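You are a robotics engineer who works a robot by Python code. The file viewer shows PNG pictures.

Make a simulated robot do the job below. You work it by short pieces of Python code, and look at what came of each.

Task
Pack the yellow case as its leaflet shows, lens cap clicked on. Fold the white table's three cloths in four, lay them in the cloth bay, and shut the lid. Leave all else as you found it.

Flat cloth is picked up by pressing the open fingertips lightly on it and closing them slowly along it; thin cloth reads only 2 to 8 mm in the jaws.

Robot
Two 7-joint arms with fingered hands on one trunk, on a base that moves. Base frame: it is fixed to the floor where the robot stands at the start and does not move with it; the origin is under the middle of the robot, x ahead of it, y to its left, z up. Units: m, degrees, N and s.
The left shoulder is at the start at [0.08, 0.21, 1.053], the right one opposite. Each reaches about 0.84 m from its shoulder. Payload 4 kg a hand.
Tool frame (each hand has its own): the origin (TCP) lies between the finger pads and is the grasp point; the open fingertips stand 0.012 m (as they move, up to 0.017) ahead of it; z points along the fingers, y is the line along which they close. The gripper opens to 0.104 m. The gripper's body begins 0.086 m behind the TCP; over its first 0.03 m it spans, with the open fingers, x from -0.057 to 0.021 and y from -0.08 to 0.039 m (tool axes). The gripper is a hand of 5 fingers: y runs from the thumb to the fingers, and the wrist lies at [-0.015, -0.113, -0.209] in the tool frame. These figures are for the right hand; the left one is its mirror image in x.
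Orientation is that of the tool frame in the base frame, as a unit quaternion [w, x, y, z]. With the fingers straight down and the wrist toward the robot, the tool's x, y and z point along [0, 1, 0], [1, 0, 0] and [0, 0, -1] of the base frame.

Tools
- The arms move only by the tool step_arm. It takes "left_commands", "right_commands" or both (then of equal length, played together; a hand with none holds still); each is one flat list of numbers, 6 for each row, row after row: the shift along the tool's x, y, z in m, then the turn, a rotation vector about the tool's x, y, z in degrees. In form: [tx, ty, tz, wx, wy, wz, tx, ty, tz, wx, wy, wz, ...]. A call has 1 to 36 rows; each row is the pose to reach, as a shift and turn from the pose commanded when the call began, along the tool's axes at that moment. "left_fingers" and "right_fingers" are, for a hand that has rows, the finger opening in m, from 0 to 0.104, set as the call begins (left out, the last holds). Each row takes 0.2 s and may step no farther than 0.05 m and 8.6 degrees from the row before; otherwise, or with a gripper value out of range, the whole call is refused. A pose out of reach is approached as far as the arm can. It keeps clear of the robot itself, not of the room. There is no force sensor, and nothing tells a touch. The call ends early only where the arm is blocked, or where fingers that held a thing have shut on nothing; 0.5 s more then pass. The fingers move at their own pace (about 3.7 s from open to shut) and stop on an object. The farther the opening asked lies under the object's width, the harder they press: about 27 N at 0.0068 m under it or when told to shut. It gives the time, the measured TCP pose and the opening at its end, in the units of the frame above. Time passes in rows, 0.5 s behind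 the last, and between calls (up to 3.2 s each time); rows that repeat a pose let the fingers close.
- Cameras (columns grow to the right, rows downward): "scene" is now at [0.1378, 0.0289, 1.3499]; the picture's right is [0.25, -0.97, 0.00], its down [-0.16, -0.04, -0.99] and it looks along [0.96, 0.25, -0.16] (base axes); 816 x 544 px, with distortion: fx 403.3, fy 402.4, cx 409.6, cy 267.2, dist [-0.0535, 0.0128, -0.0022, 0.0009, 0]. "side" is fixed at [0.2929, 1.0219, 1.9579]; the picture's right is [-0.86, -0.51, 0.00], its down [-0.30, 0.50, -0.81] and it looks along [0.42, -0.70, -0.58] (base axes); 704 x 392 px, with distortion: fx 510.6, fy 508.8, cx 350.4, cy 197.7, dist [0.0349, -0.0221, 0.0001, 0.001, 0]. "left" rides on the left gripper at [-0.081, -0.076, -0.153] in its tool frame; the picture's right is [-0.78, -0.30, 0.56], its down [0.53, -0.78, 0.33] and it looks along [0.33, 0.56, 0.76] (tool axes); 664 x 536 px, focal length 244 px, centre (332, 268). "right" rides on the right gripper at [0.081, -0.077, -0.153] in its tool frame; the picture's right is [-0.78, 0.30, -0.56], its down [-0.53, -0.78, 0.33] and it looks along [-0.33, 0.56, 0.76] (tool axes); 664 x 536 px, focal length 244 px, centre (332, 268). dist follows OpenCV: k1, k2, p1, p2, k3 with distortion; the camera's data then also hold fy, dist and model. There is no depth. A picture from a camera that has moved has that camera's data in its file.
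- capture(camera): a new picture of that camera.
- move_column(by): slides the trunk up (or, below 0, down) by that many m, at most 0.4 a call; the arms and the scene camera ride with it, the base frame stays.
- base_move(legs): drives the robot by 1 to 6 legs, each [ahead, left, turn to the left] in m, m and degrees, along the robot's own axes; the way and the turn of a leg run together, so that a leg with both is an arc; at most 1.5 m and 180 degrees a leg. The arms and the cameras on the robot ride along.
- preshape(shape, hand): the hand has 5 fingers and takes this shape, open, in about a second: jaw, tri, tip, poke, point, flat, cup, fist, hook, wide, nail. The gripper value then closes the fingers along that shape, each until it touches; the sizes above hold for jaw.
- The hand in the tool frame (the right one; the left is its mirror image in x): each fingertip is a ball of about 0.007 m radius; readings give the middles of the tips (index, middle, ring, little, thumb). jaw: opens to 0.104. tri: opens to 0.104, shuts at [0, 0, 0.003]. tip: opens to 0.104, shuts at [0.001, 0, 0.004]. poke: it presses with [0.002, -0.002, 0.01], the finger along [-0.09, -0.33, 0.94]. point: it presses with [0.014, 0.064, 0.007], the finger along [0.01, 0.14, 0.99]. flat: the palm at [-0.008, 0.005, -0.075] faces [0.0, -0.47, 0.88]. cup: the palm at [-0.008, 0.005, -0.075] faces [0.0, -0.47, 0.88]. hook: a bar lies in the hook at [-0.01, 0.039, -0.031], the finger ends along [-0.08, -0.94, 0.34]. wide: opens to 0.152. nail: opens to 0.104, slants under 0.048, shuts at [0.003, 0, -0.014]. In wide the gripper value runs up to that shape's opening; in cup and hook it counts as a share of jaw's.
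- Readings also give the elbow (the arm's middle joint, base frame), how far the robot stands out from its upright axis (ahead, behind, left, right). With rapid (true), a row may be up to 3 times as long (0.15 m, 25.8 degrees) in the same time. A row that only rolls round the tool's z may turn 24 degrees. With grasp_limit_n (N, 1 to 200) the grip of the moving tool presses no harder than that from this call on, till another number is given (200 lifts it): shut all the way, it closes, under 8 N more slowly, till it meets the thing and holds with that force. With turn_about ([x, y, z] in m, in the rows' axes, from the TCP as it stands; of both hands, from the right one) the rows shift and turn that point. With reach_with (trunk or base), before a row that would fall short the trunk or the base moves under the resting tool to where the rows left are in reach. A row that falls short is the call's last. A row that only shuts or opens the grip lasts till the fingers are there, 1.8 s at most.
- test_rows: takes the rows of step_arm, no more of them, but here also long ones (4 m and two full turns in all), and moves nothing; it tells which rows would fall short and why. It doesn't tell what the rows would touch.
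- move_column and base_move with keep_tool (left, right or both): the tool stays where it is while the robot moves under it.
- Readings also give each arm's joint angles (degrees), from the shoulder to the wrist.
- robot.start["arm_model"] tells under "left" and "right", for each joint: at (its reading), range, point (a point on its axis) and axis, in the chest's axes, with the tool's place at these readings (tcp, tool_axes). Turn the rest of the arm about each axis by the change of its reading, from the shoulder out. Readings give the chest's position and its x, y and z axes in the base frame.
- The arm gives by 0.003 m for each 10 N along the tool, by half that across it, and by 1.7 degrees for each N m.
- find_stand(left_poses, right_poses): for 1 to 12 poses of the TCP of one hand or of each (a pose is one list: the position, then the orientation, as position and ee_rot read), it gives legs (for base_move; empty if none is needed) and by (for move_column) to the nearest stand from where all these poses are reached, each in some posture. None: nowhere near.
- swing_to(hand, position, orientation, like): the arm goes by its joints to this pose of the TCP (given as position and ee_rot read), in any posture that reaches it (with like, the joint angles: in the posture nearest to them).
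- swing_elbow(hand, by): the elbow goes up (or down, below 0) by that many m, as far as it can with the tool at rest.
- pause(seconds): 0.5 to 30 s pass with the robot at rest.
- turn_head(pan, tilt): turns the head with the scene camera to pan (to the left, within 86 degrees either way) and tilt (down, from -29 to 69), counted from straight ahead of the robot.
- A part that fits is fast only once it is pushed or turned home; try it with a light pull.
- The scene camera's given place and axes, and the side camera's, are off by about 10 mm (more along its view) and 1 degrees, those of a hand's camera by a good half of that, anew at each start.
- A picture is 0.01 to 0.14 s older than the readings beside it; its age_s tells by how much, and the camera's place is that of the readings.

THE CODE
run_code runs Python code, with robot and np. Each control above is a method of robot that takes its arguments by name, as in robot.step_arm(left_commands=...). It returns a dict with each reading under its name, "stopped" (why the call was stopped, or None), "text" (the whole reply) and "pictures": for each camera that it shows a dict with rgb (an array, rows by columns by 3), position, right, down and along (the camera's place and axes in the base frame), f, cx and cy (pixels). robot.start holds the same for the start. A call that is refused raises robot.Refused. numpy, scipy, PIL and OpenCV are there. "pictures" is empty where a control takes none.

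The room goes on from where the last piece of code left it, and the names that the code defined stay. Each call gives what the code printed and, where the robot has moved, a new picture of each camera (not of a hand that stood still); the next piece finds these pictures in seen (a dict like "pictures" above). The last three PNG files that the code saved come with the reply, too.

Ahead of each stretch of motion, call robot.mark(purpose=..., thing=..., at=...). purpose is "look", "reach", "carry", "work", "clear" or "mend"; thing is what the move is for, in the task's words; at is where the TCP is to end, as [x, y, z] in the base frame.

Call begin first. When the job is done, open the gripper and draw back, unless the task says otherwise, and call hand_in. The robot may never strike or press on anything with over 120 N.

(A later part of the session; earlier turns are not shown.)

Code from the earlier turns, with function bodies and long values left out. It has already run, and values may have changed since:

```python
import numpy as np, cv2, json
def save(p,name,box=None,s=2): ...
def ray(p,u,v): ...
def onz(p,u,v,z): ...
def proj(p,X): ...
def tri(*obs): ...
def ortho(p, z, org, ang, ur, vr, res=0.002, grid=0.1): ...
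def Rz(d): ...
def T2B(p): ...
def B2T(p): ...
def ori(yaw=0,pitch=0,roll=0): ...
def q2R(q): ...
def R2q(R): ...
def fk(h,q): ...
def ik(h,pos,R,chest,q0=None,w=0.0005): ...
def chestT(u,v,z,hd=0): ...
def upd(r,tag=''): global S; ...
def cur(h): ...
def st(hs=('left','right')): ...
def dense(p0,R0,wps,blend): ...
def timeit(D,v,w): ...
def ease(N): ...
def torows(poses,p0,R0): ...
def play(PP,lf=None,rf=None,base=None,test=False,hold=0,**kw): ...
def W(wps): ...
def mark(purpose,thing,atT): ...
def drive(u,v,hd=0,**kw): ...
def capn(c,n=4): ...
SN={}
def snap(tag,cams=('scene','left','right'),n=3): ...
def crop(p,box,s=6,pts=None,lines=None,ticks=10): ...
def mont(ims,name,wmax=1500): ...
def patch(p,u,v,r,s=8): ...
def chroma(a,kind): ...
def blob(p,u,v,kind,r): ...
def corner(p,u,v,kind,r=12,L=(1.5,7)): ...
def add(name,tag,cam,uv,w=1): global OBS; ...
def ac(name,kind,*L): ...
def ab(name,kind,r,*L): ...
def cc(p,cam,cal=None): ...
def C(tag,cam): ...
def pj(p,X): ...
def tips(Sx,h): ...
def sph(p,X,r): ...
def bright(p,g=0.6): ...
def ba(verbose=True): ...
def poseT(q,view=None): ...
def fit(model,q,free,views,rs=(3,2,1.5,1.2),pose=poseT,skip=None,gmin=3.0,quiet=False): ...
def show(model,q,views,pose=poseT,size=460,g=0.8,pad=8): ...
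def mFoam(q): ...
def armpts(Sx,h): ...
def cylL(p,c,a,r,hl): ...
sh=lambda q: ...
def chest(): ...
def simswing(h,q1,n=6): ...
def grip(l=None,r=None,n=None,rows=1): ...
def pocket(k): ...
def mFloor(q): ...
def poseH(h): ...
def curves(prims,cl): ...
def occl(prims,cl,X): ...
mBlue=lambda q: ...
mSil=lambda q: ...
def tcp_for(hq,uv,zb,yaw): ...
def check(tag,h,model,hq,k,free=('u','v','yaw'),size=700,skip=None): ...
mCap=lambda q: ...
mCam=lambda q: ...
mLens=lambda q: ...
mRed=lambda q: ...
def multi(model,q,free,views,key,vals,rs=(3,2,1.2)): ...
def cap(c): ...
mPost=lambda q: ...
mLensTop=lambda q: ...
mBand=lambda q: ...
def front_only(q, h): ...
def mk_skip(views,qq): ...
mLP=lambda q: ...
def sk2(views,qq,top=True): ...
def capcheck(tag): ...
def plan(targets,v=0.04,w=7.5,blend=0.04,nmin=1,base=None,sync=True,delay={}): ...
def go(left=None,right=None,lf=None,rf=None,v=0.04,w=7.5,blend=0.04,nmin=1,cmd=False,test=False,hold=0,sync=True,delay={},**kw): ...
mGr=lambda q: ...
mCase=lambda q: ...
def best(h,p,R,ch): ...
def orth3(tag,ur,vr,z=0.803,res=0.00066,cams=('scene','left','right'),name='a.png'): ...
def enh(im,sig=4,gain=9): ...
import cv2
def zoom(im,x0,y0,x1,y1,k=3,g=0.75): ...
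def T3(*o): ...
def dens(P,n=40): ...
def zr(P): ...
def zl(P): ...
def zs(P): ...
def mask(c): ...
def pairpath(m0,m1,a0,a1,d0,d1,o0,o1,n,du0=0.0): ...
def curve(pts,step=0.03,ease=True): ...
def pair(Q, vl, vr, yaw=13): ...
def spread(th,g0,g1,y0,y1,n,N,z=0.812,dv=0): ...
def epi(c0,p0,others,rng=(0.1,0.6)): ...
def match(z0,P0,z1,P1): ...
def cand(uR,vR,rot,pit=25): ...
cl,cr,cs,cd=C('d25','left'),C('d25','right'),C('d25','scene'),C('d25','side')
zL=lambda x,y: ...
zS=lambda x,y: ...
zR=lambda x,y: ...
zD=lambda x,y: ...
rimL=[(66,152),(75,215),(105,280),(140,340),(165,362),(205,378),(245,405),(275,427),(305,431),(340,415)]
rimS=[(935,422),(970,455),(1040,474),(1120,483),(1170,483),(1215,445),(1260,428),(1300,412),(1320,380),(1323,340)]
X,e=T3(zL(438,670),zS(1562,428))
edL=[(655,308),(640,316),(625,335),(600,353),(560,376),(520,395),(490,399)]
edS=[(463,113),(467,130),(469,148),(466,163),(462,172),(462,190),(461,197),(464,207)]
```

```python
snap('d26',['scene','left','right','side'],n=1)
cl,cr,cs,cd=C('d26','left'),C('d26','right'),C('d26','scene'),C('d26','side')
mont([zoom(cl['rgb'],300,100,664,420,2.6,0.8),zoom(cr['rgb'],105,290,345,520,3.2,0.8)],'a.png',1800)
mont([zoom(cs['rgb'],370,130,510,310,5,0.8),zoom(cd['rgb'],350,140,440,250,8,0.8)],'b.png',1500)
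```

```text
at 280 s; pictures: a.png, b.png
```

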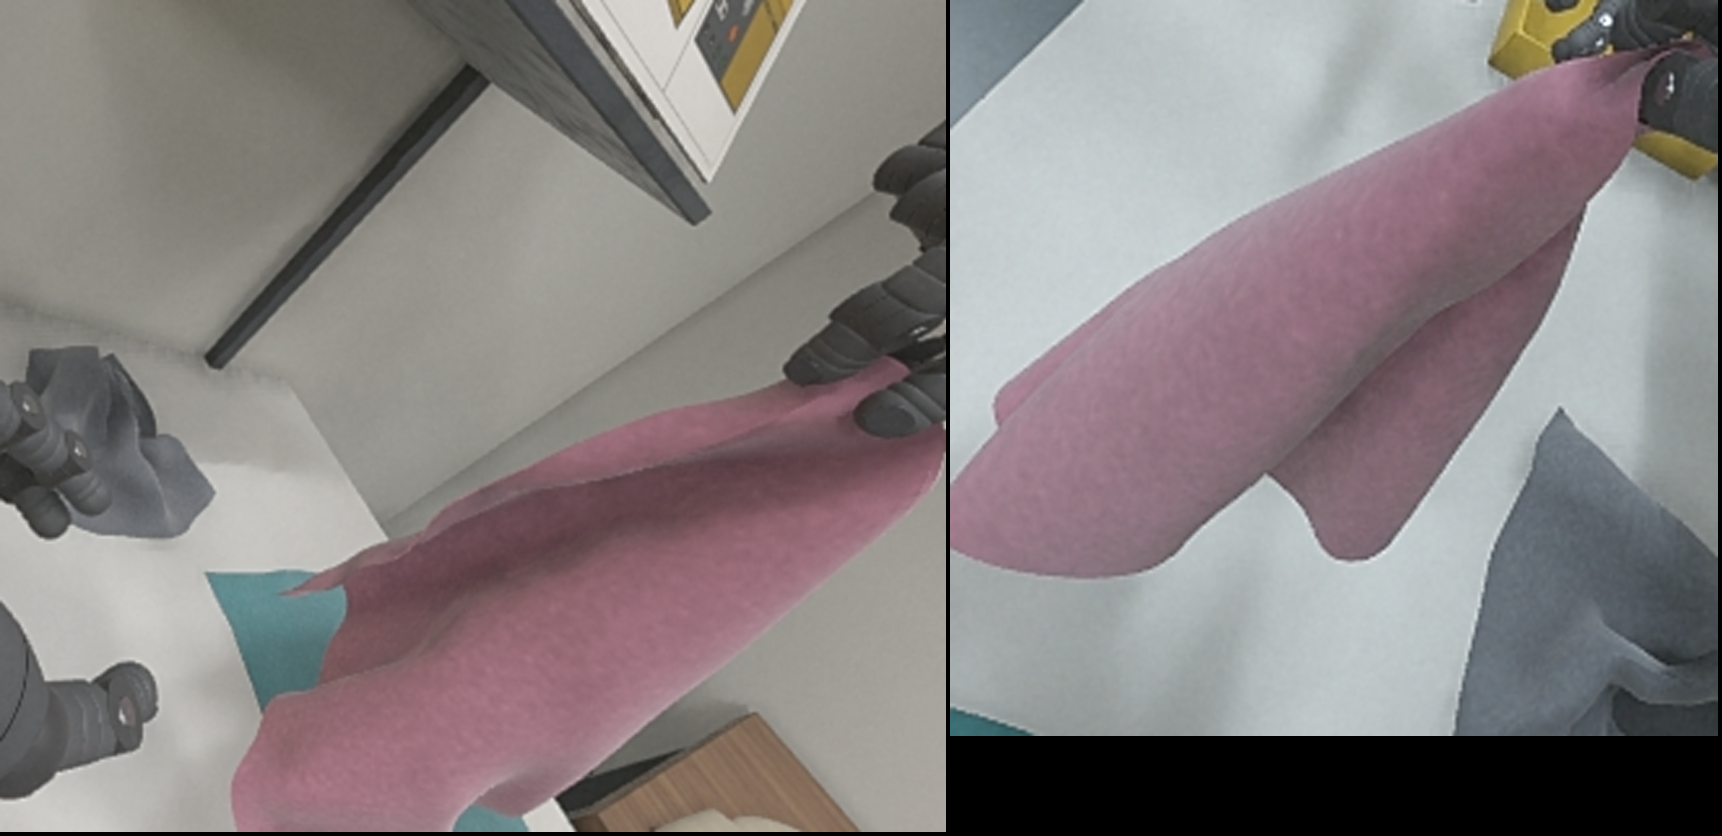

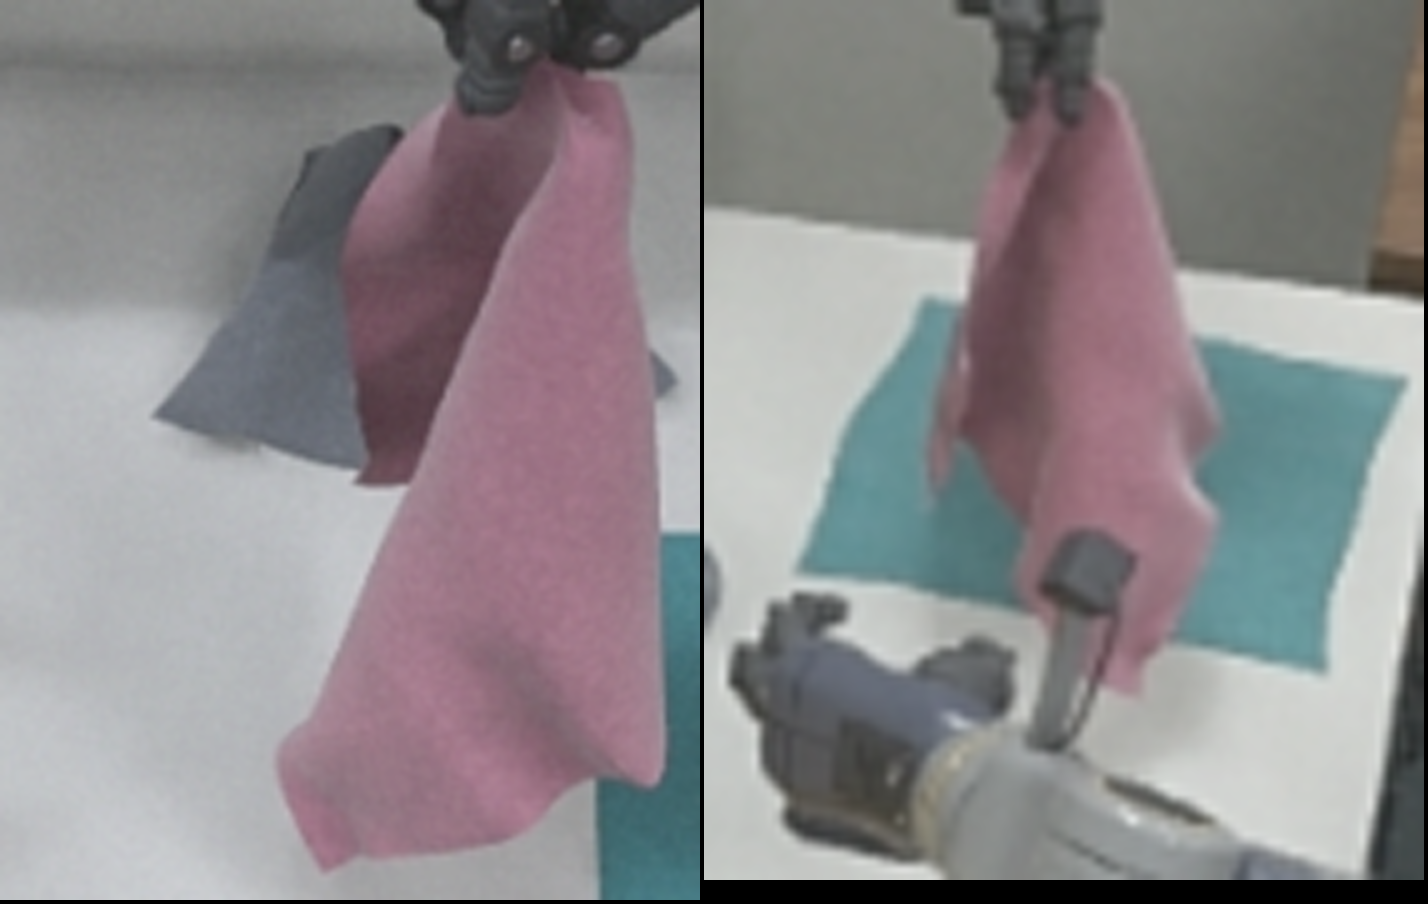

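```python
zL=lambda x,y:(cl,300+x/2.6-.3,100+y/2.6-.3); zS=lambda x,y:(cs,370+x/5-.4,130+y/5-.4); zD=lambda x,y:(cd,350+(x-704)/8-.44,140+y/8-.44)
print(T3(zL(280,595),zS(354,484),zD(933,497)))
match(zS,[(354,484),(365,460),(358,410),(350,340),(343,270),(355,210),(390,160)],zL,[(280,595),(340,568),(420,537),(470,508),(540,486),(640,466),(720,445),(800,405)])
print(T3(zL(395,432) if False else (cl,396,433),zS(325,872),zD(1135,695)))
```

```text
(array([ 0.8158, -0.5036,  0.9262]), [0.0029, 0.0014, 0.0036])
(354, 484) [280. 595.] [ 0.817 -0.504  0.923] 0.0004 dist 0.206 L [  8. 805.]
(365, 460) [302. 585.] [ 0.817 -0.506  0.935] 0.0 dist 0.193 L [ 35. 791.]
(358, 410) [346. 566.] [ 0.811 -0.501  0.964] 0.0002 dist 0.165 L [ 92. 766.]
(350, 340) [424. 535.] [ 0.803 -0.496  1.003] 0.0001 dist 0.126 L [191. 727.]
(343, 270) [498. 499.] [ 0.798 -0.491  1.034] 0.0001 dist 0.096 L [285. 682.]
(355, 210) [612. 472.] [ 0.787 -0.492  1.066] 0.0001 dist 0.065 L [429. 647.]
(390, 160) [707. 448.] [ 0.781 -0.498  1.088] 0.0001 dist 0.042 L [550. 617.]
(array([ 0.7195, -0.496 ,  0.8449]), [0.0009, 0.0009, 0.0018])
at 280 s; pictures: none, as the robot has not moved
```

```python
Rg=ori(0,0,-85)
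mark('reach','pink cloth',(0.818,-0.52,0.949))
go(left=[((0.817,-0.455,0.954),Rg),((0.817,-0.520,0.949),Rg,0.02)],lf=0.032,v=0.035,blend=0.02)
st(('left',)); snap('d27',['scene','left','side'],n=1)
mont([zoom(SN['d27']['left']['rgb'],240,190,480,410,3.4),zoom(SN['d27']['scene']['rgb'],390,150,510,300,5)],'a.png',1700)
```

```text
t 282.6 base T [ 0.2952 -0.4448] 0.3 chest z 1.2037 head [-0.1, 56.0]
left [ 0.8162 -0.5199  0.9489] y [ 1.     0.002 -0.001] z [ 0.002 -0.996 -0.091] gap 0.0291 tri q [6.8, 11.5, -23.7, 84.8, 80.9, -37.4, 11.0] elb [ 0.416 -0.224  0.906]
at 283 s; pictures: scene, left, side, a.png
```

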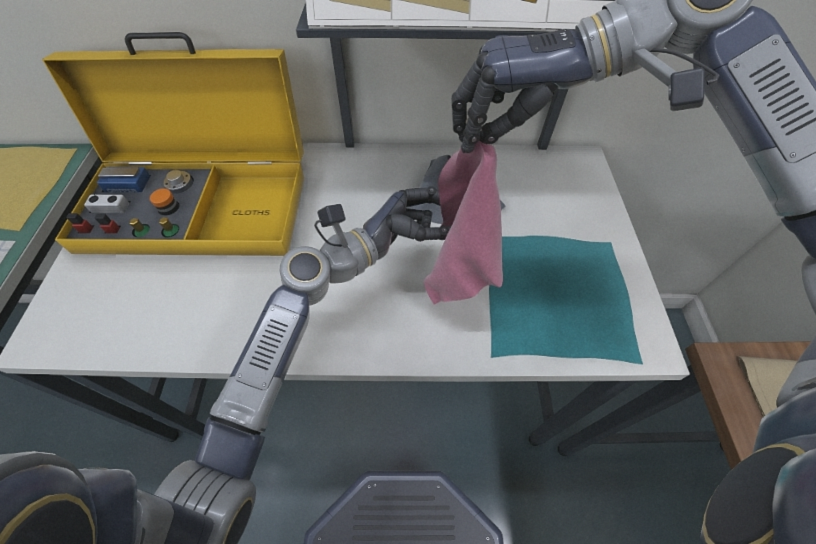

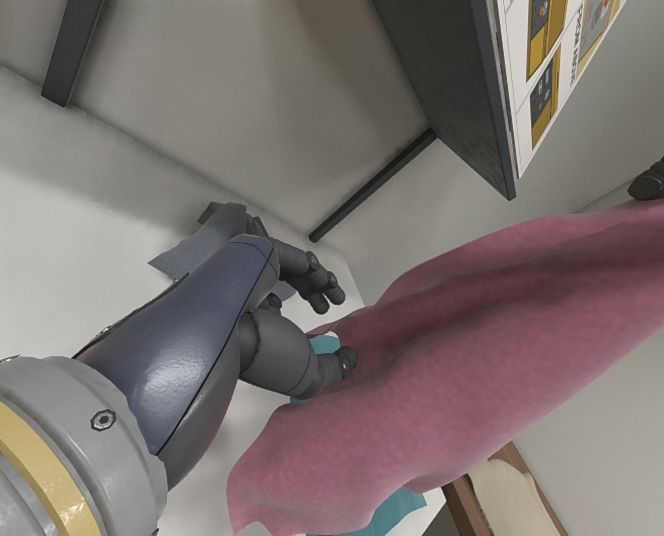

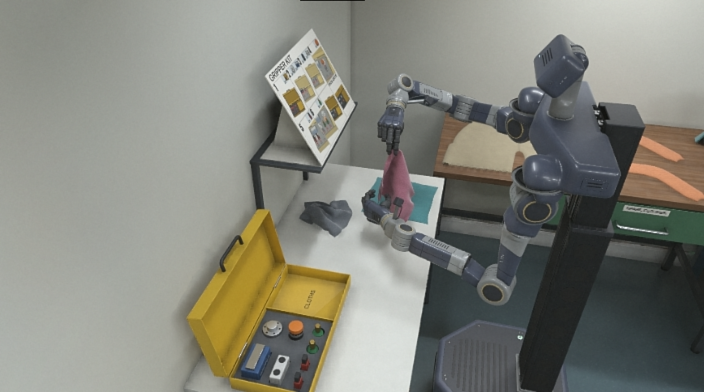

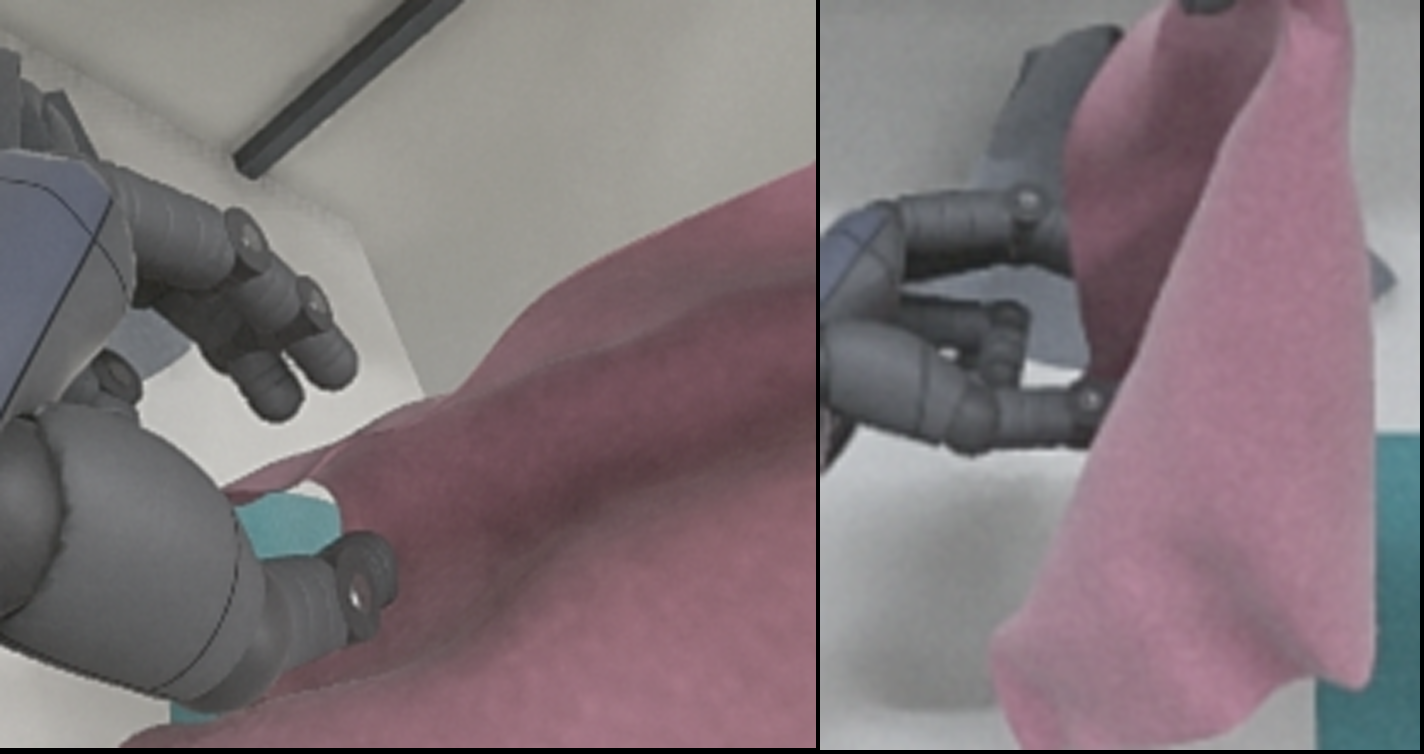

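```python
grip(l=0,n=15,rows=2)
pl,pr=B2T(cur('left')[0]),B2T(cur('right')[0]); e=pl-pr
PP=pairpath((pl+pr)/2,(0.79,-0.425,1.075),np.degrees(np.arctan2(e[2],e[1])),0,np.hypot(e[1],e[2]),0.178,[(0,0,-85),(90,25,0)],[(-5,15,0),(75,25,0)],15,du0=e[0])
r=play(PP,test=True)
if 'every row' in r['text']:
    mark('work','pink cloth',(0.79,-0.336,1.075))
    play(PP); st()
```

```text
left gap 0.0 [[-0.0093, 0.0014, 0.0039], [0.0137, 0.0042, 0.0042], [0.0026, -0.0063, 0.0044]] [ 0.8165 -0.5197  0.9497]
15 rows; every row is in reach
left fingertips at the last pose, as now bent (base frame): [[0.857, -0.102, 1.07], [0.856, -0.08, 1.07], [0.826, -0.075, 1.133], [0.822, -0.064, 1.139], [0.848, -0.093, 1.069]]
right fingertips at the last pose, as now bent (base frame): [[0.895, -0.262, 1.073], [0.915, -0.26, 1.073], [0.929, -0.295, 1.134], [0.942, -0.297, 1.137], [0.905, -0.27, 1.069]]
right off target by [-0.0003  0.0029  0.0016]
t 289.2 base T [ 0.2952 -0.4448] 0.3 chest z 1.2022 head [-0.1, 56.0]
left [ 0.7902 -0.3358  1.0751] y [ 0.962 -0.084  0.259] z [ 0.258 -0.027 -0.966] gap 0.0 tri q [15.0, 46.8, -35.4, 120.5, 11.7, -107.9, 27.0] elb [ 0.572 -0.171  0.985]
right [ 0.7897 -0.5111  1.0766] y [0.236 0.872 0.429] z [ 0.114  0.414 -0.903] gap 0.0 tri q [51.2, 73.5, -70.7, 95.2, 111.8, -59.0, -40.4] elb [ 0.544 -0.89   1.111]
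at 289 s; pictures: scene, right, left, side
```

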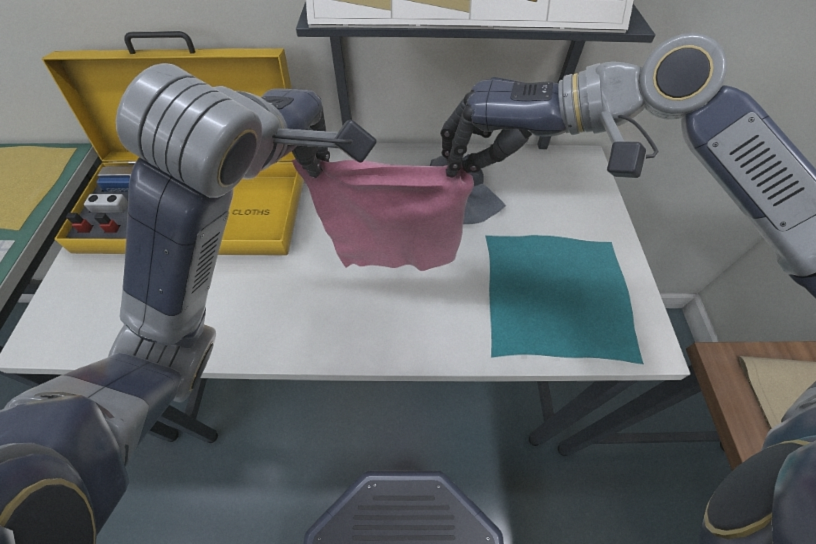

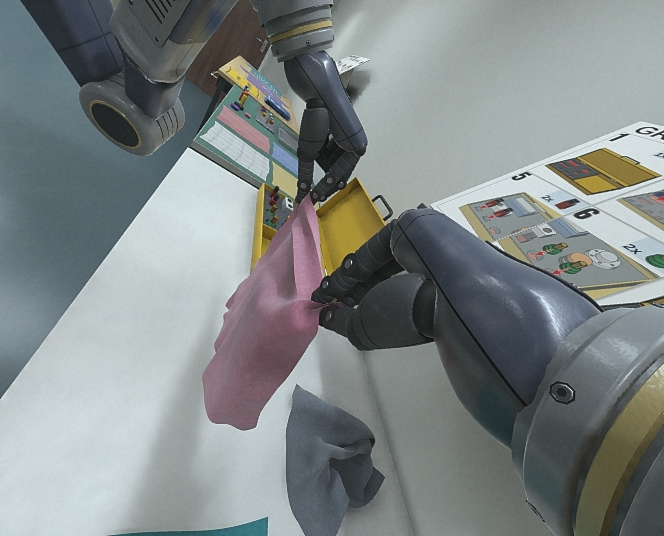

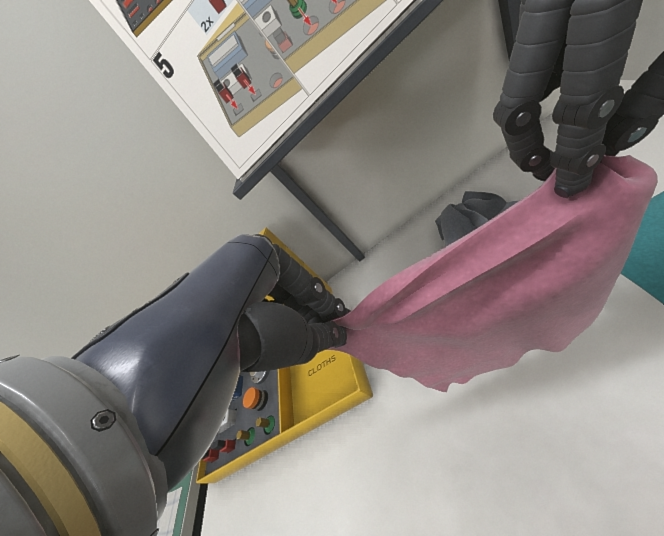

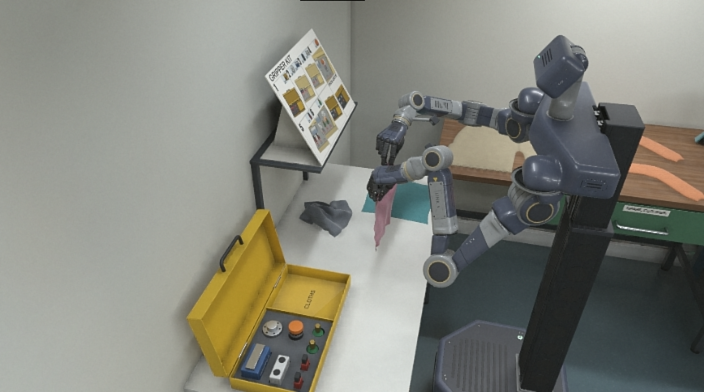

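```python
snap('d28',['scene','left','right','side'],n=1)
cl,cr,cs,cd=C('d28','left'),C('d28','right'),C('d28','scene'),C('d28','side')
mont([zoom(cl['rgb'],320,130,664,410,3,0.8),zoom(cr['rgb'],185,180,345,445,3.4,0.8)],'a.png',1800)
mont([zoom(cs['rgb'],285,135,495,285,5,0.8),zoom(cd['rgb'],355,150,415,260,7,0.8)],'b.png',1600)
print('FL',T3((cl,445,392),(cs,346,267),(cr,226,305)))
print('BR',T3((cl,585,332),(cs,455,260),(cr,250,430)))
```

```text
FL (array([ 0.7895, -0.345 ,  0.8445]), [0.0013, 0.0012, 0.0009])
BR (array([ 0.8054, -0.5254,  0.8528]), [0.0307, 0.0092, 0.0327])
at 290 s; pictures: a.png, b.png
```

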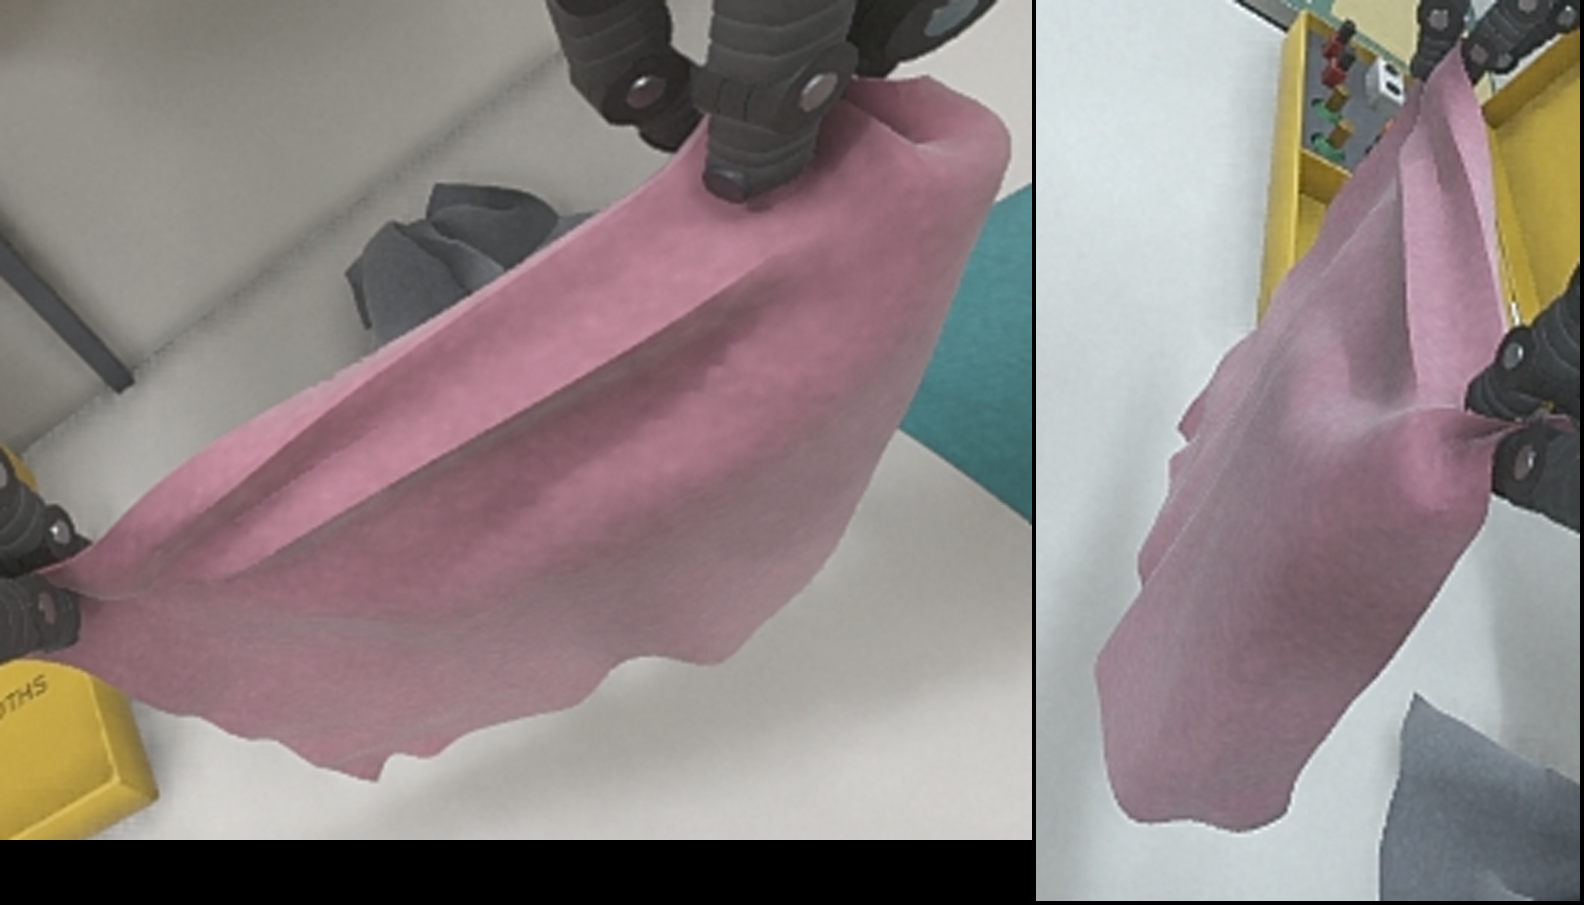

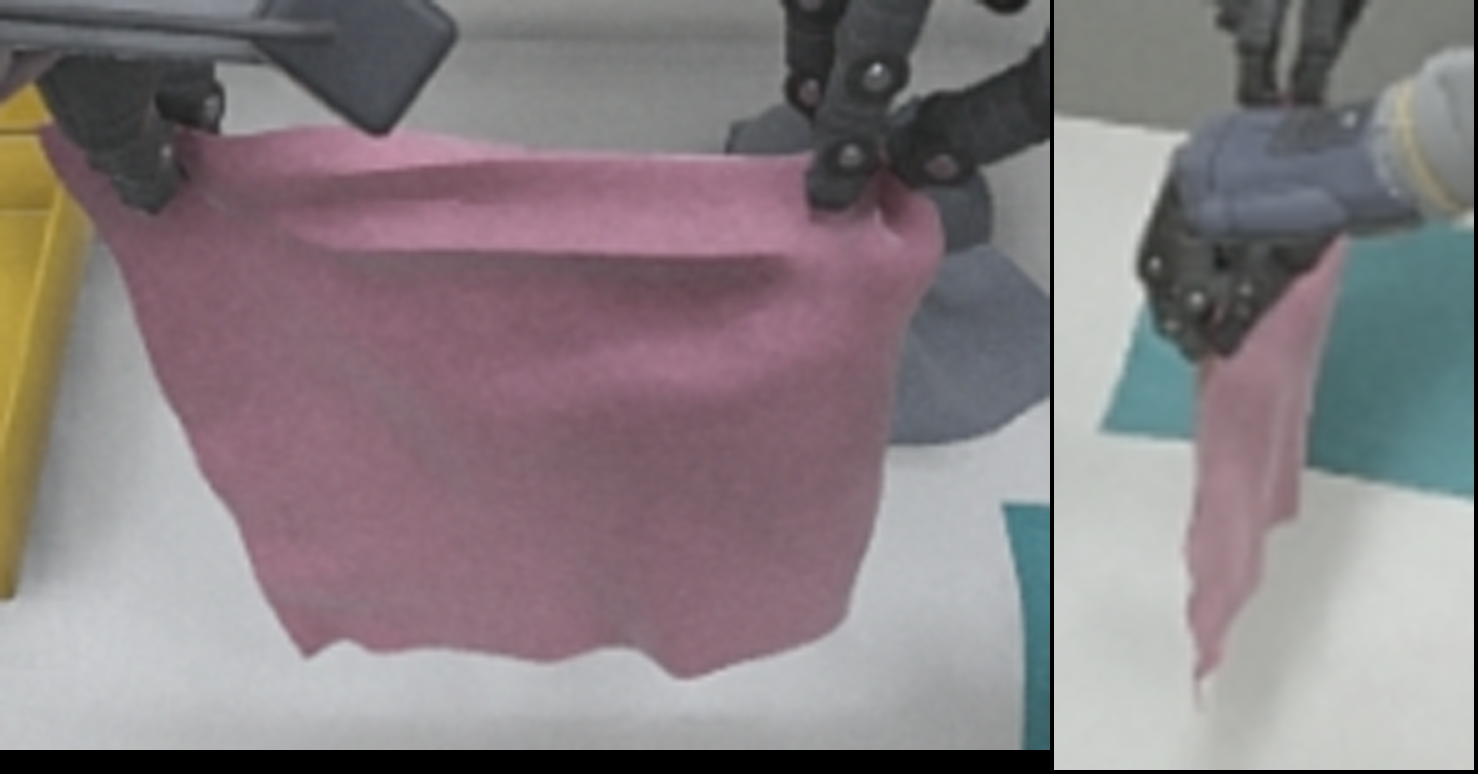

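```python
mark('mend','pink cloth',(0.78,-0.53,0.98))
go(left=[((0.79,-0.336,1.078),ori(-5,15),0.001),((0.80,-0.35,1.145),ori(-5,25))],right=[((0.79,-0.514,1.079),ori(75,25),0.001),((0.79,-0.57,1.07),ori(50,20,20)),((0.78,-0.54,0.98),ori(5,5,62))],rf=0.045,v=0.03,blend=0.01)
st()
```

```text
right off target by [-0.     -0.0033 -0.0006]
t 294.1 base T [ 0.2952 -0.4448] 0.3 chest z 1.2028 head [-0.1, 56.0]
left [ 0.8005 -0.3502  1.1445] y [ 0.902 -0.08   0.424] z [ 0.423 -0.036 -0.905] gap 0.0 tri q [11.0, 55.7, -33.5, 121.1, 9.5, -108.2, 28.9] elb [ 0.607 -0.179  1.02 ]
right [ 0.78   -0.5433  0.9794] y [0.993 0.088 0.081] z [-0.039  0.88  -0.474] gap 0.0453 tri q [75.9, 56.1, -97.0, 103.1, 103.0, -31.4, 16.8] elb [ 0.421 -0.904  1.038]
at 294 s; pictures: scene, right, left, side
```

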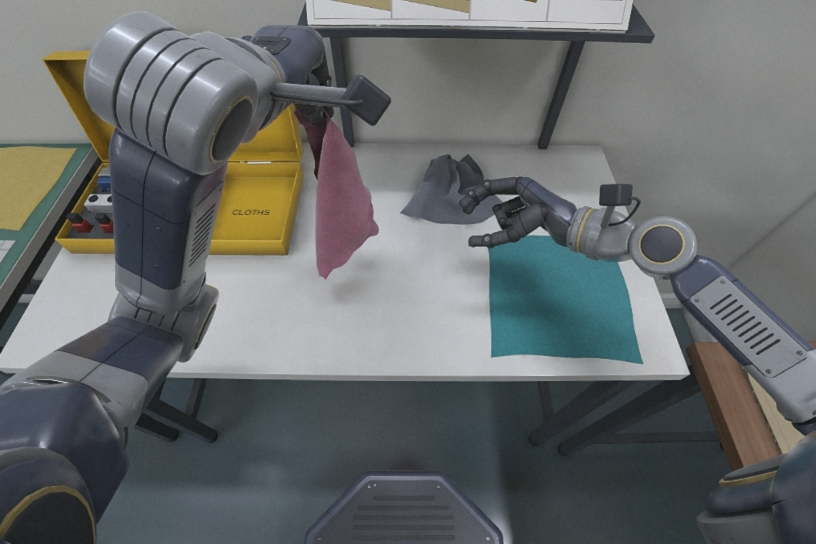

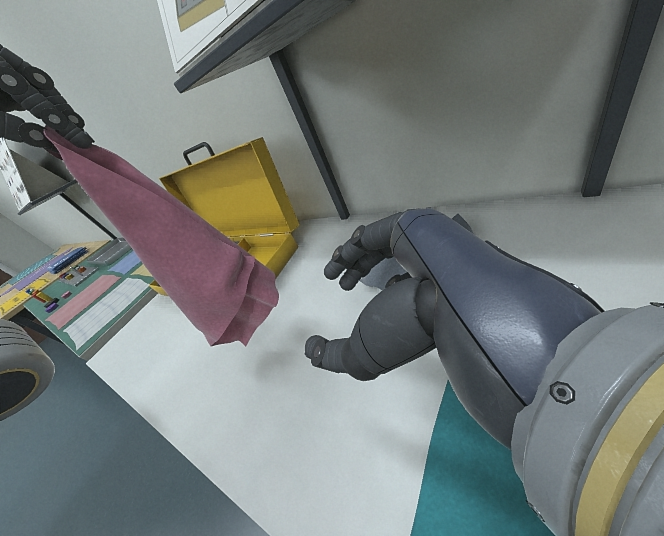

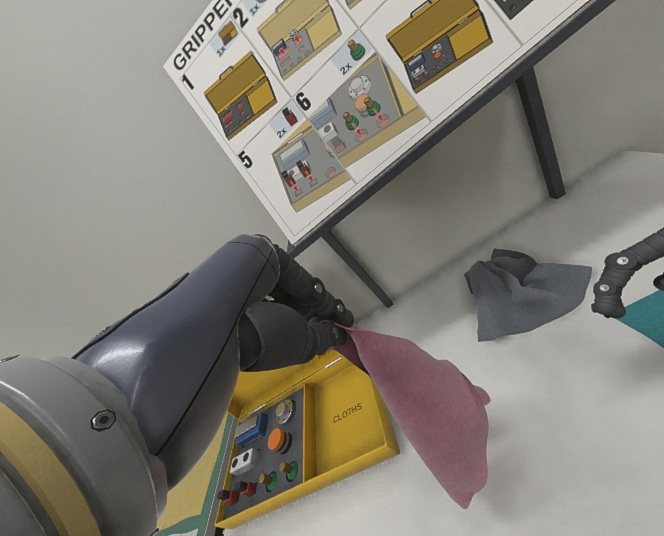

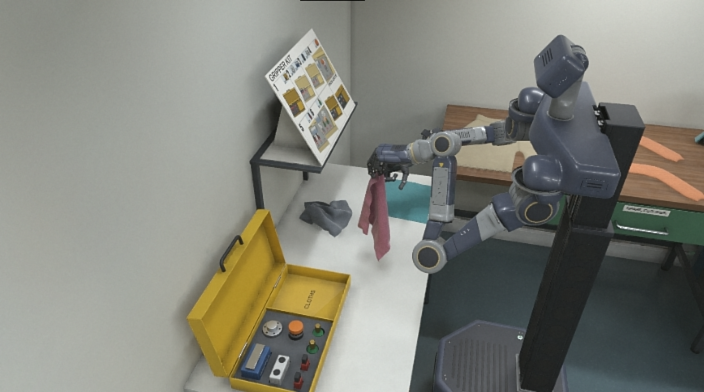

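```python
snap('d29',['scene','left','right','side'],n=1)
cl,cr,cs,cd=C('d29','left'),C('d29','right'),C('d29','scene'),C('d29','side')
mont([zoom(cl['rgb'],320,280,560,520,3.4,0.8),zoom(cr['rgb'],20,40,320,400,2.5,0.8)],'a.png',1800)
mont([zoom(cs['rgb'],280,120,420,310,4.6,0.8),zoom(cd['rgb'],335,155,425,275,7.2,0.8)],'b.png',1600)
```

```text
at 297 s; pictures: a.png, b.png
```

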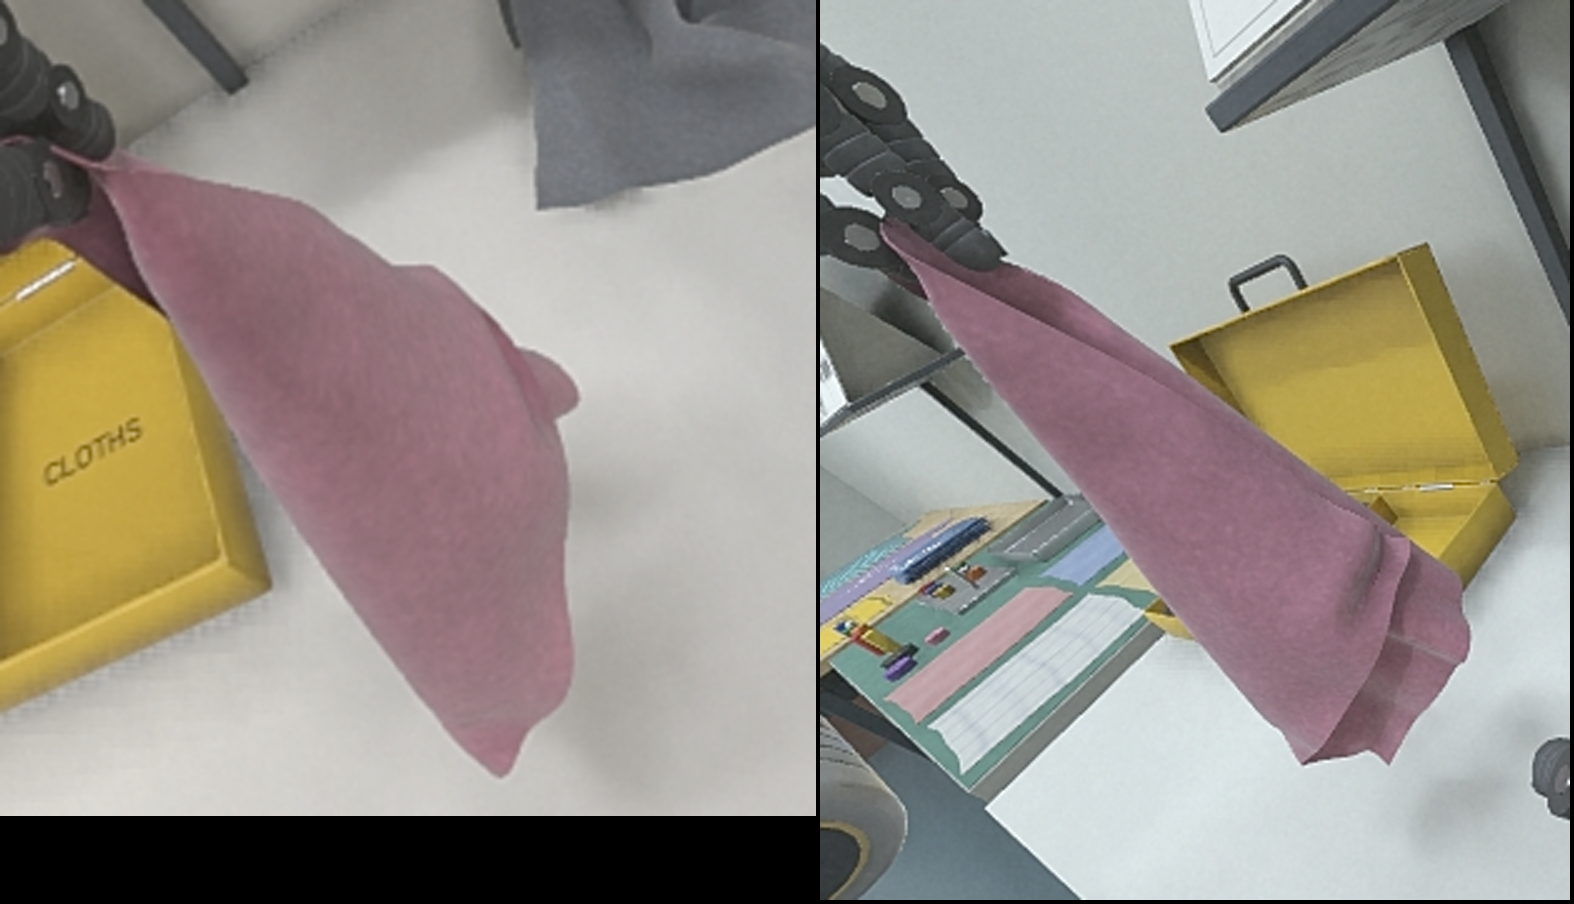

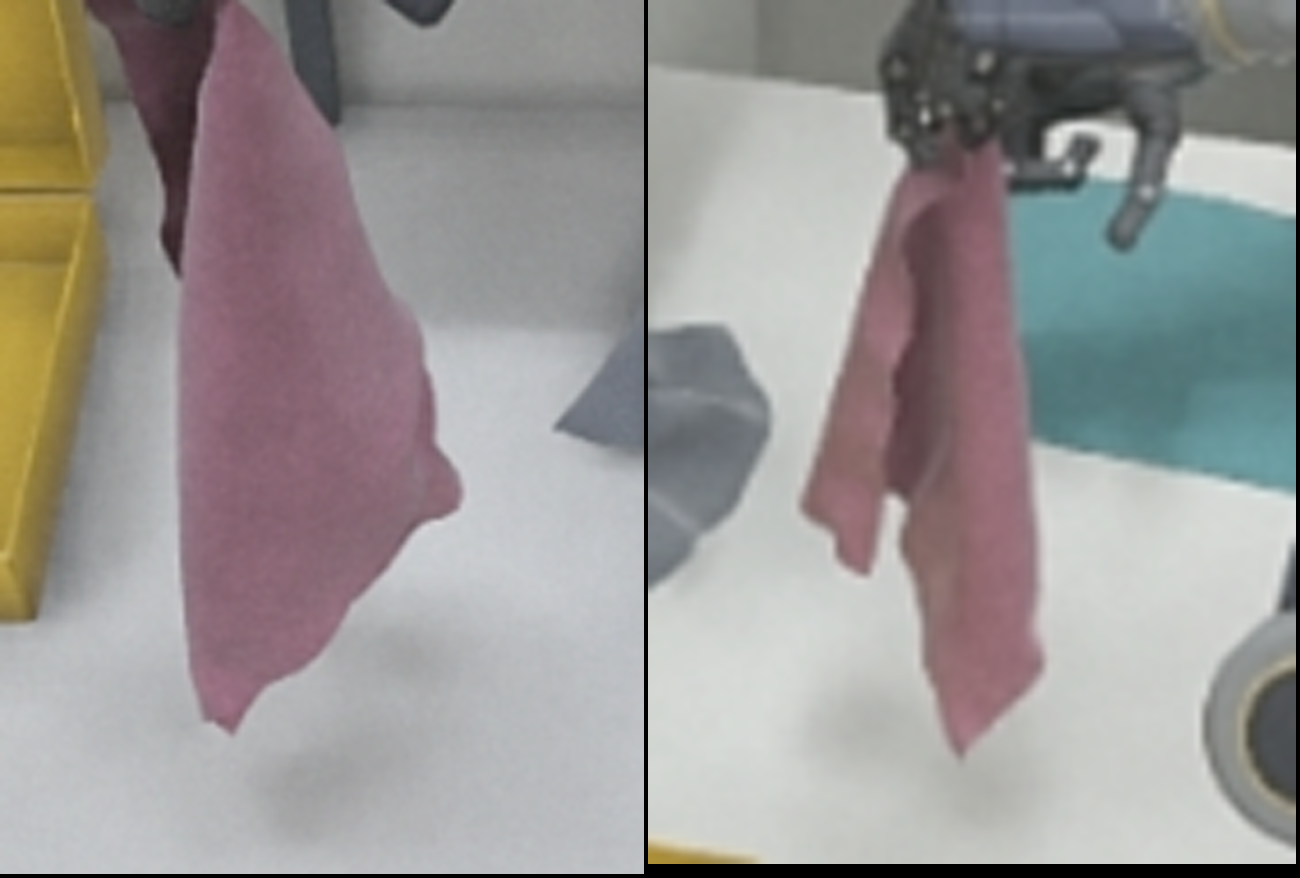

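```python
snap('d30',['scene','left','right','side'],n=1)
cl,cr,cs,cd=C('d30','left'),C('d30','right'),C('d30','scene'),C('d30','side')
A=zoom(cl['rgb'],390,330,510,450,7,0.8); B=zoom(cr['rgb'],190,220,295,355,6.3,0.8); Cc=zoom(cs['rgb'],335,160,400,260,8.4,0.8)
for (px,col) in (((256,256),(255,0,0)),((245,255),(0,0,255)),((277,303),(0,160,0))):
    o,d=ray(cr,*px); ts=np.arange(0.26,0.42,0.02); P=o+np.outer(ts,d)
    print(px,[(round(t,2),B2T(X).round(3).tolist()) for t,X in zip(ts,P)])
    for im,c,x0,y0,k in ((A,cl,390,330,7),(Cc,cs,335,160,8.4)):
        for t,q in zip(ts,pj(c,P)):
            p=(int((q[0]-x0+.5)*k),int((q[1]-y0+.5)*k)); cv2.circle(im,p,2,col,-1); cv2.putText(im,'%d'%round(t*100),p,0,0.4,col)
mont([A,Cc],'a.png',1800); mont([B],'b.png',1800)
```

```text
(256, 256) [(np.float64(0.26), [0.813, -0.442, 1.0]), (np.float64(0.28), [0.822, -0.427, 0.991]), (np.float64(0.3), [0.831, -0.411, 0.982]), (np.float64(0.32), [0.84, -0.396, 0.974]), (np.float64(0.34), [0.849, -0.38, 0.965]), (np.float64(0.36), [0.858, -0.365, 0.956]), (np.float64(0.38), [0.867, -0.349, 0.947]), (np.float64(0.4), [0.876, -0.333, 0.939])]
(245, 255) [(np.float64(0.26), [0.808, -0.436, 1.006]), (np.float64(0.28), [0.816, -0.42, 0.998]), (np.float64(0.3), [0.825, -0.404, 0.99]), (np.float64(0.32), [0.833, -0.388, 0.982]), (np.float64(0.34), [0.842, -0.372, 0.973]), (np.float64(0.36), [0.851, -0.356, 0.965]), (np.float64(0.38), [0.859, -0.34, 0.957]), (np.float64(0.4), [0.868, -0.323, 0.949])]
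(277, 303) [(np.float64(0.26), [0.788, -0.459, 0.957]), (np.float64(0.28), [0.795, -0.445, 0.945]), (np.float64(0.3), [0.803, -0.431, 0.933]), (np.float64(0.32), [0.81, -0.417, 0.92]), (np.float64(0.34), [0.817, -0.402, 0.908]), (np.float64(0.36), [0.824, -0.388, 0.896]), (np.float64(0.38), [0.831, -0.374, 0.884]), (np.float64(0.4), [0.838, -0.359, 0.872])]
at 299 s; pictures: a.png, b.png
```

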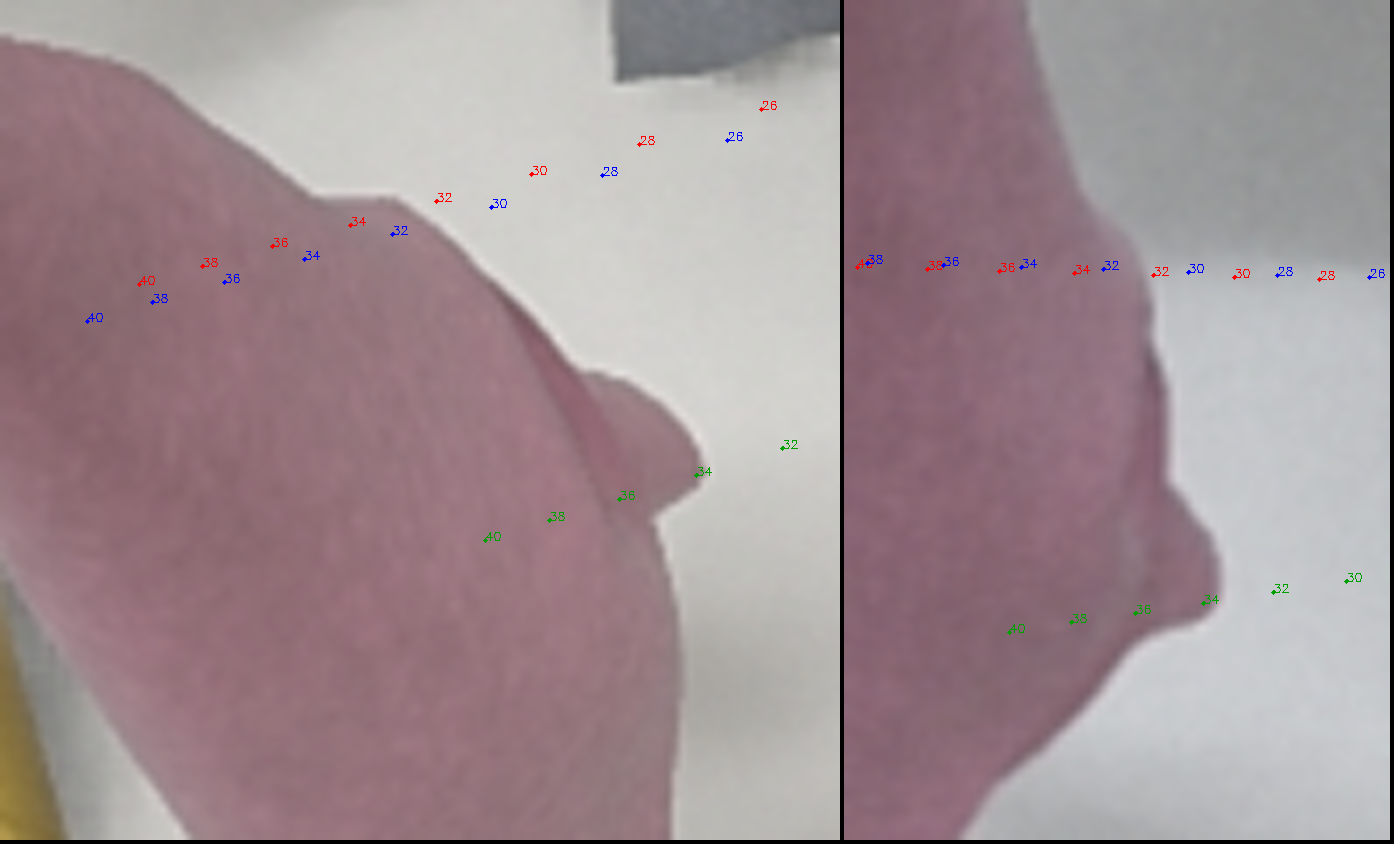

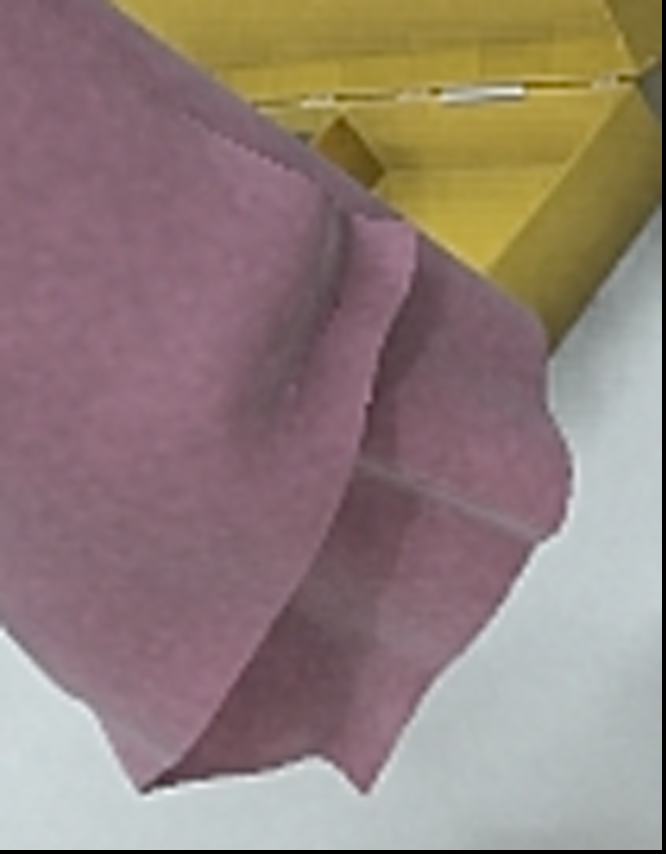

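```python
mont([zoom(cl['rgb'],420,440,510,520,8,0.8),zoom(cs['rgb'],305,235,365,295,10.6,0.8)],'a.png',1800); mont([zoom(cd['rgb'],350,200,400,270,11,0.8),zoom(cr['rgb'],195,300,265,355,12,0.8)],'b.png',1800)
for px in ((212.5,345.5),(247.5,345.8)):
    o,d=ray(cr,*px); ts=np.arange(0.30,0.46,0.02); P=o+np.outer(ts,d)
    for t,X in zip(ts,P): print(px,round(t,2),B2T(X).round(3),round(np.linalg.norm(X-cur('left')[0]),3),((pj(cl,X)[0]-[420,440]+.5)*8).round(0),((pj(cs,X)[0]-[305,235]+.5)*10.6+[724,0]).round(0),((pj(cd,X)[0]-[350,200]+.5)*11).round(0))
```

```text
(212.5, 345.5) 0.3 [ 0.731 -0.398  0.947] 0.215 [926. 330.] [1419.  283.] [532. 226.]
(212.5, 345.5) 0.32 [ 0.733 -0.382  0.936] 0.222 [786. 382.] [1305.  314.] [513. 288.]
(212.5, 345.5) 0.34 [ 0.736 -0.365  0.924] 0.23 [660. 428.] [1196.  344.] [493. 352.]
(212.5, 345.5) 0.36 [ 0.738 -0.349  0.913] 0.24 [546. 470.] [1090.  374.] [474. 415.]
(212.5, 345.5) 0.38 [ 0.74  -0.332  0.902] 0.25 [443. 508.] [989. 402.] [454. 479.]
(212.5, 345.5) 0.4 [ 0.742 -0.316  0.891] 0.262 [348. 543.] [891. 429.] [434. 544.]
(212.5, 345.5) 0.42 [ 0.745 -0.299  0.88 ] 0.275 [261. 575.] [796. 456.] [414. 609.]
(212.5, 345.5) 0.44 [ 0.747 -0.283  0.869] 0.289 [182. 604.] [704. 481.] [394. 674.]
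(212.5, 345.5) 0.46 [ 0.749 -0.266  0.858] 0.303 [108. 632.] [616. 506.] [374. 740.]
(247.5, 345.8) 0.3 [ 0.748 -0.419  0.924] 0.237 [1035.  127.] [1583.  277.] [481. 237.]
(247.5, 345.8) 0.32 [ 0.752 -0.404  0.911] 0.245 [909. 172.] [1483.  307.] [459. 299.]
(247.5, 345.8) 0.34 [ 0.755 -0.389  0.898] 0.253 [795. 212.] [1386.  335.] [437. 361.]
(247.5, 345.8) 0.36 [ 0.758 -0.373  0.886] 0.263 [693. 249.] [1293.  363.] [414. 424.]
(247.5, 345.8) 0.38 [ 0.762 -0.358  0.873] 0.274 [600. 282.] [1204.  389.] [391. 487.]
(247.5, 345.8) 0.4 [ 0.765 -0.343  0.86 ] 0.286 [515. 312.] [1119.  414.] [369. 550.]
(247.5, 345.8) 0.42 [ 0.769 -0.328  0.848] 0.299 [437. 340.] [1036.  439.] [346. 614.]
(247.5, 345.8) 0.44 [ 0.772 -0.313  0.835] 0.313 [366. 365.] [957. 462.] [323. 678.]
(247.5, 345.8) 0.46 [ 0.776 -0.298  0.822] 0.327 [300. 389.] [881. 485.] [300. 742.]
at 299 s; pictures: a.png, b.png
```

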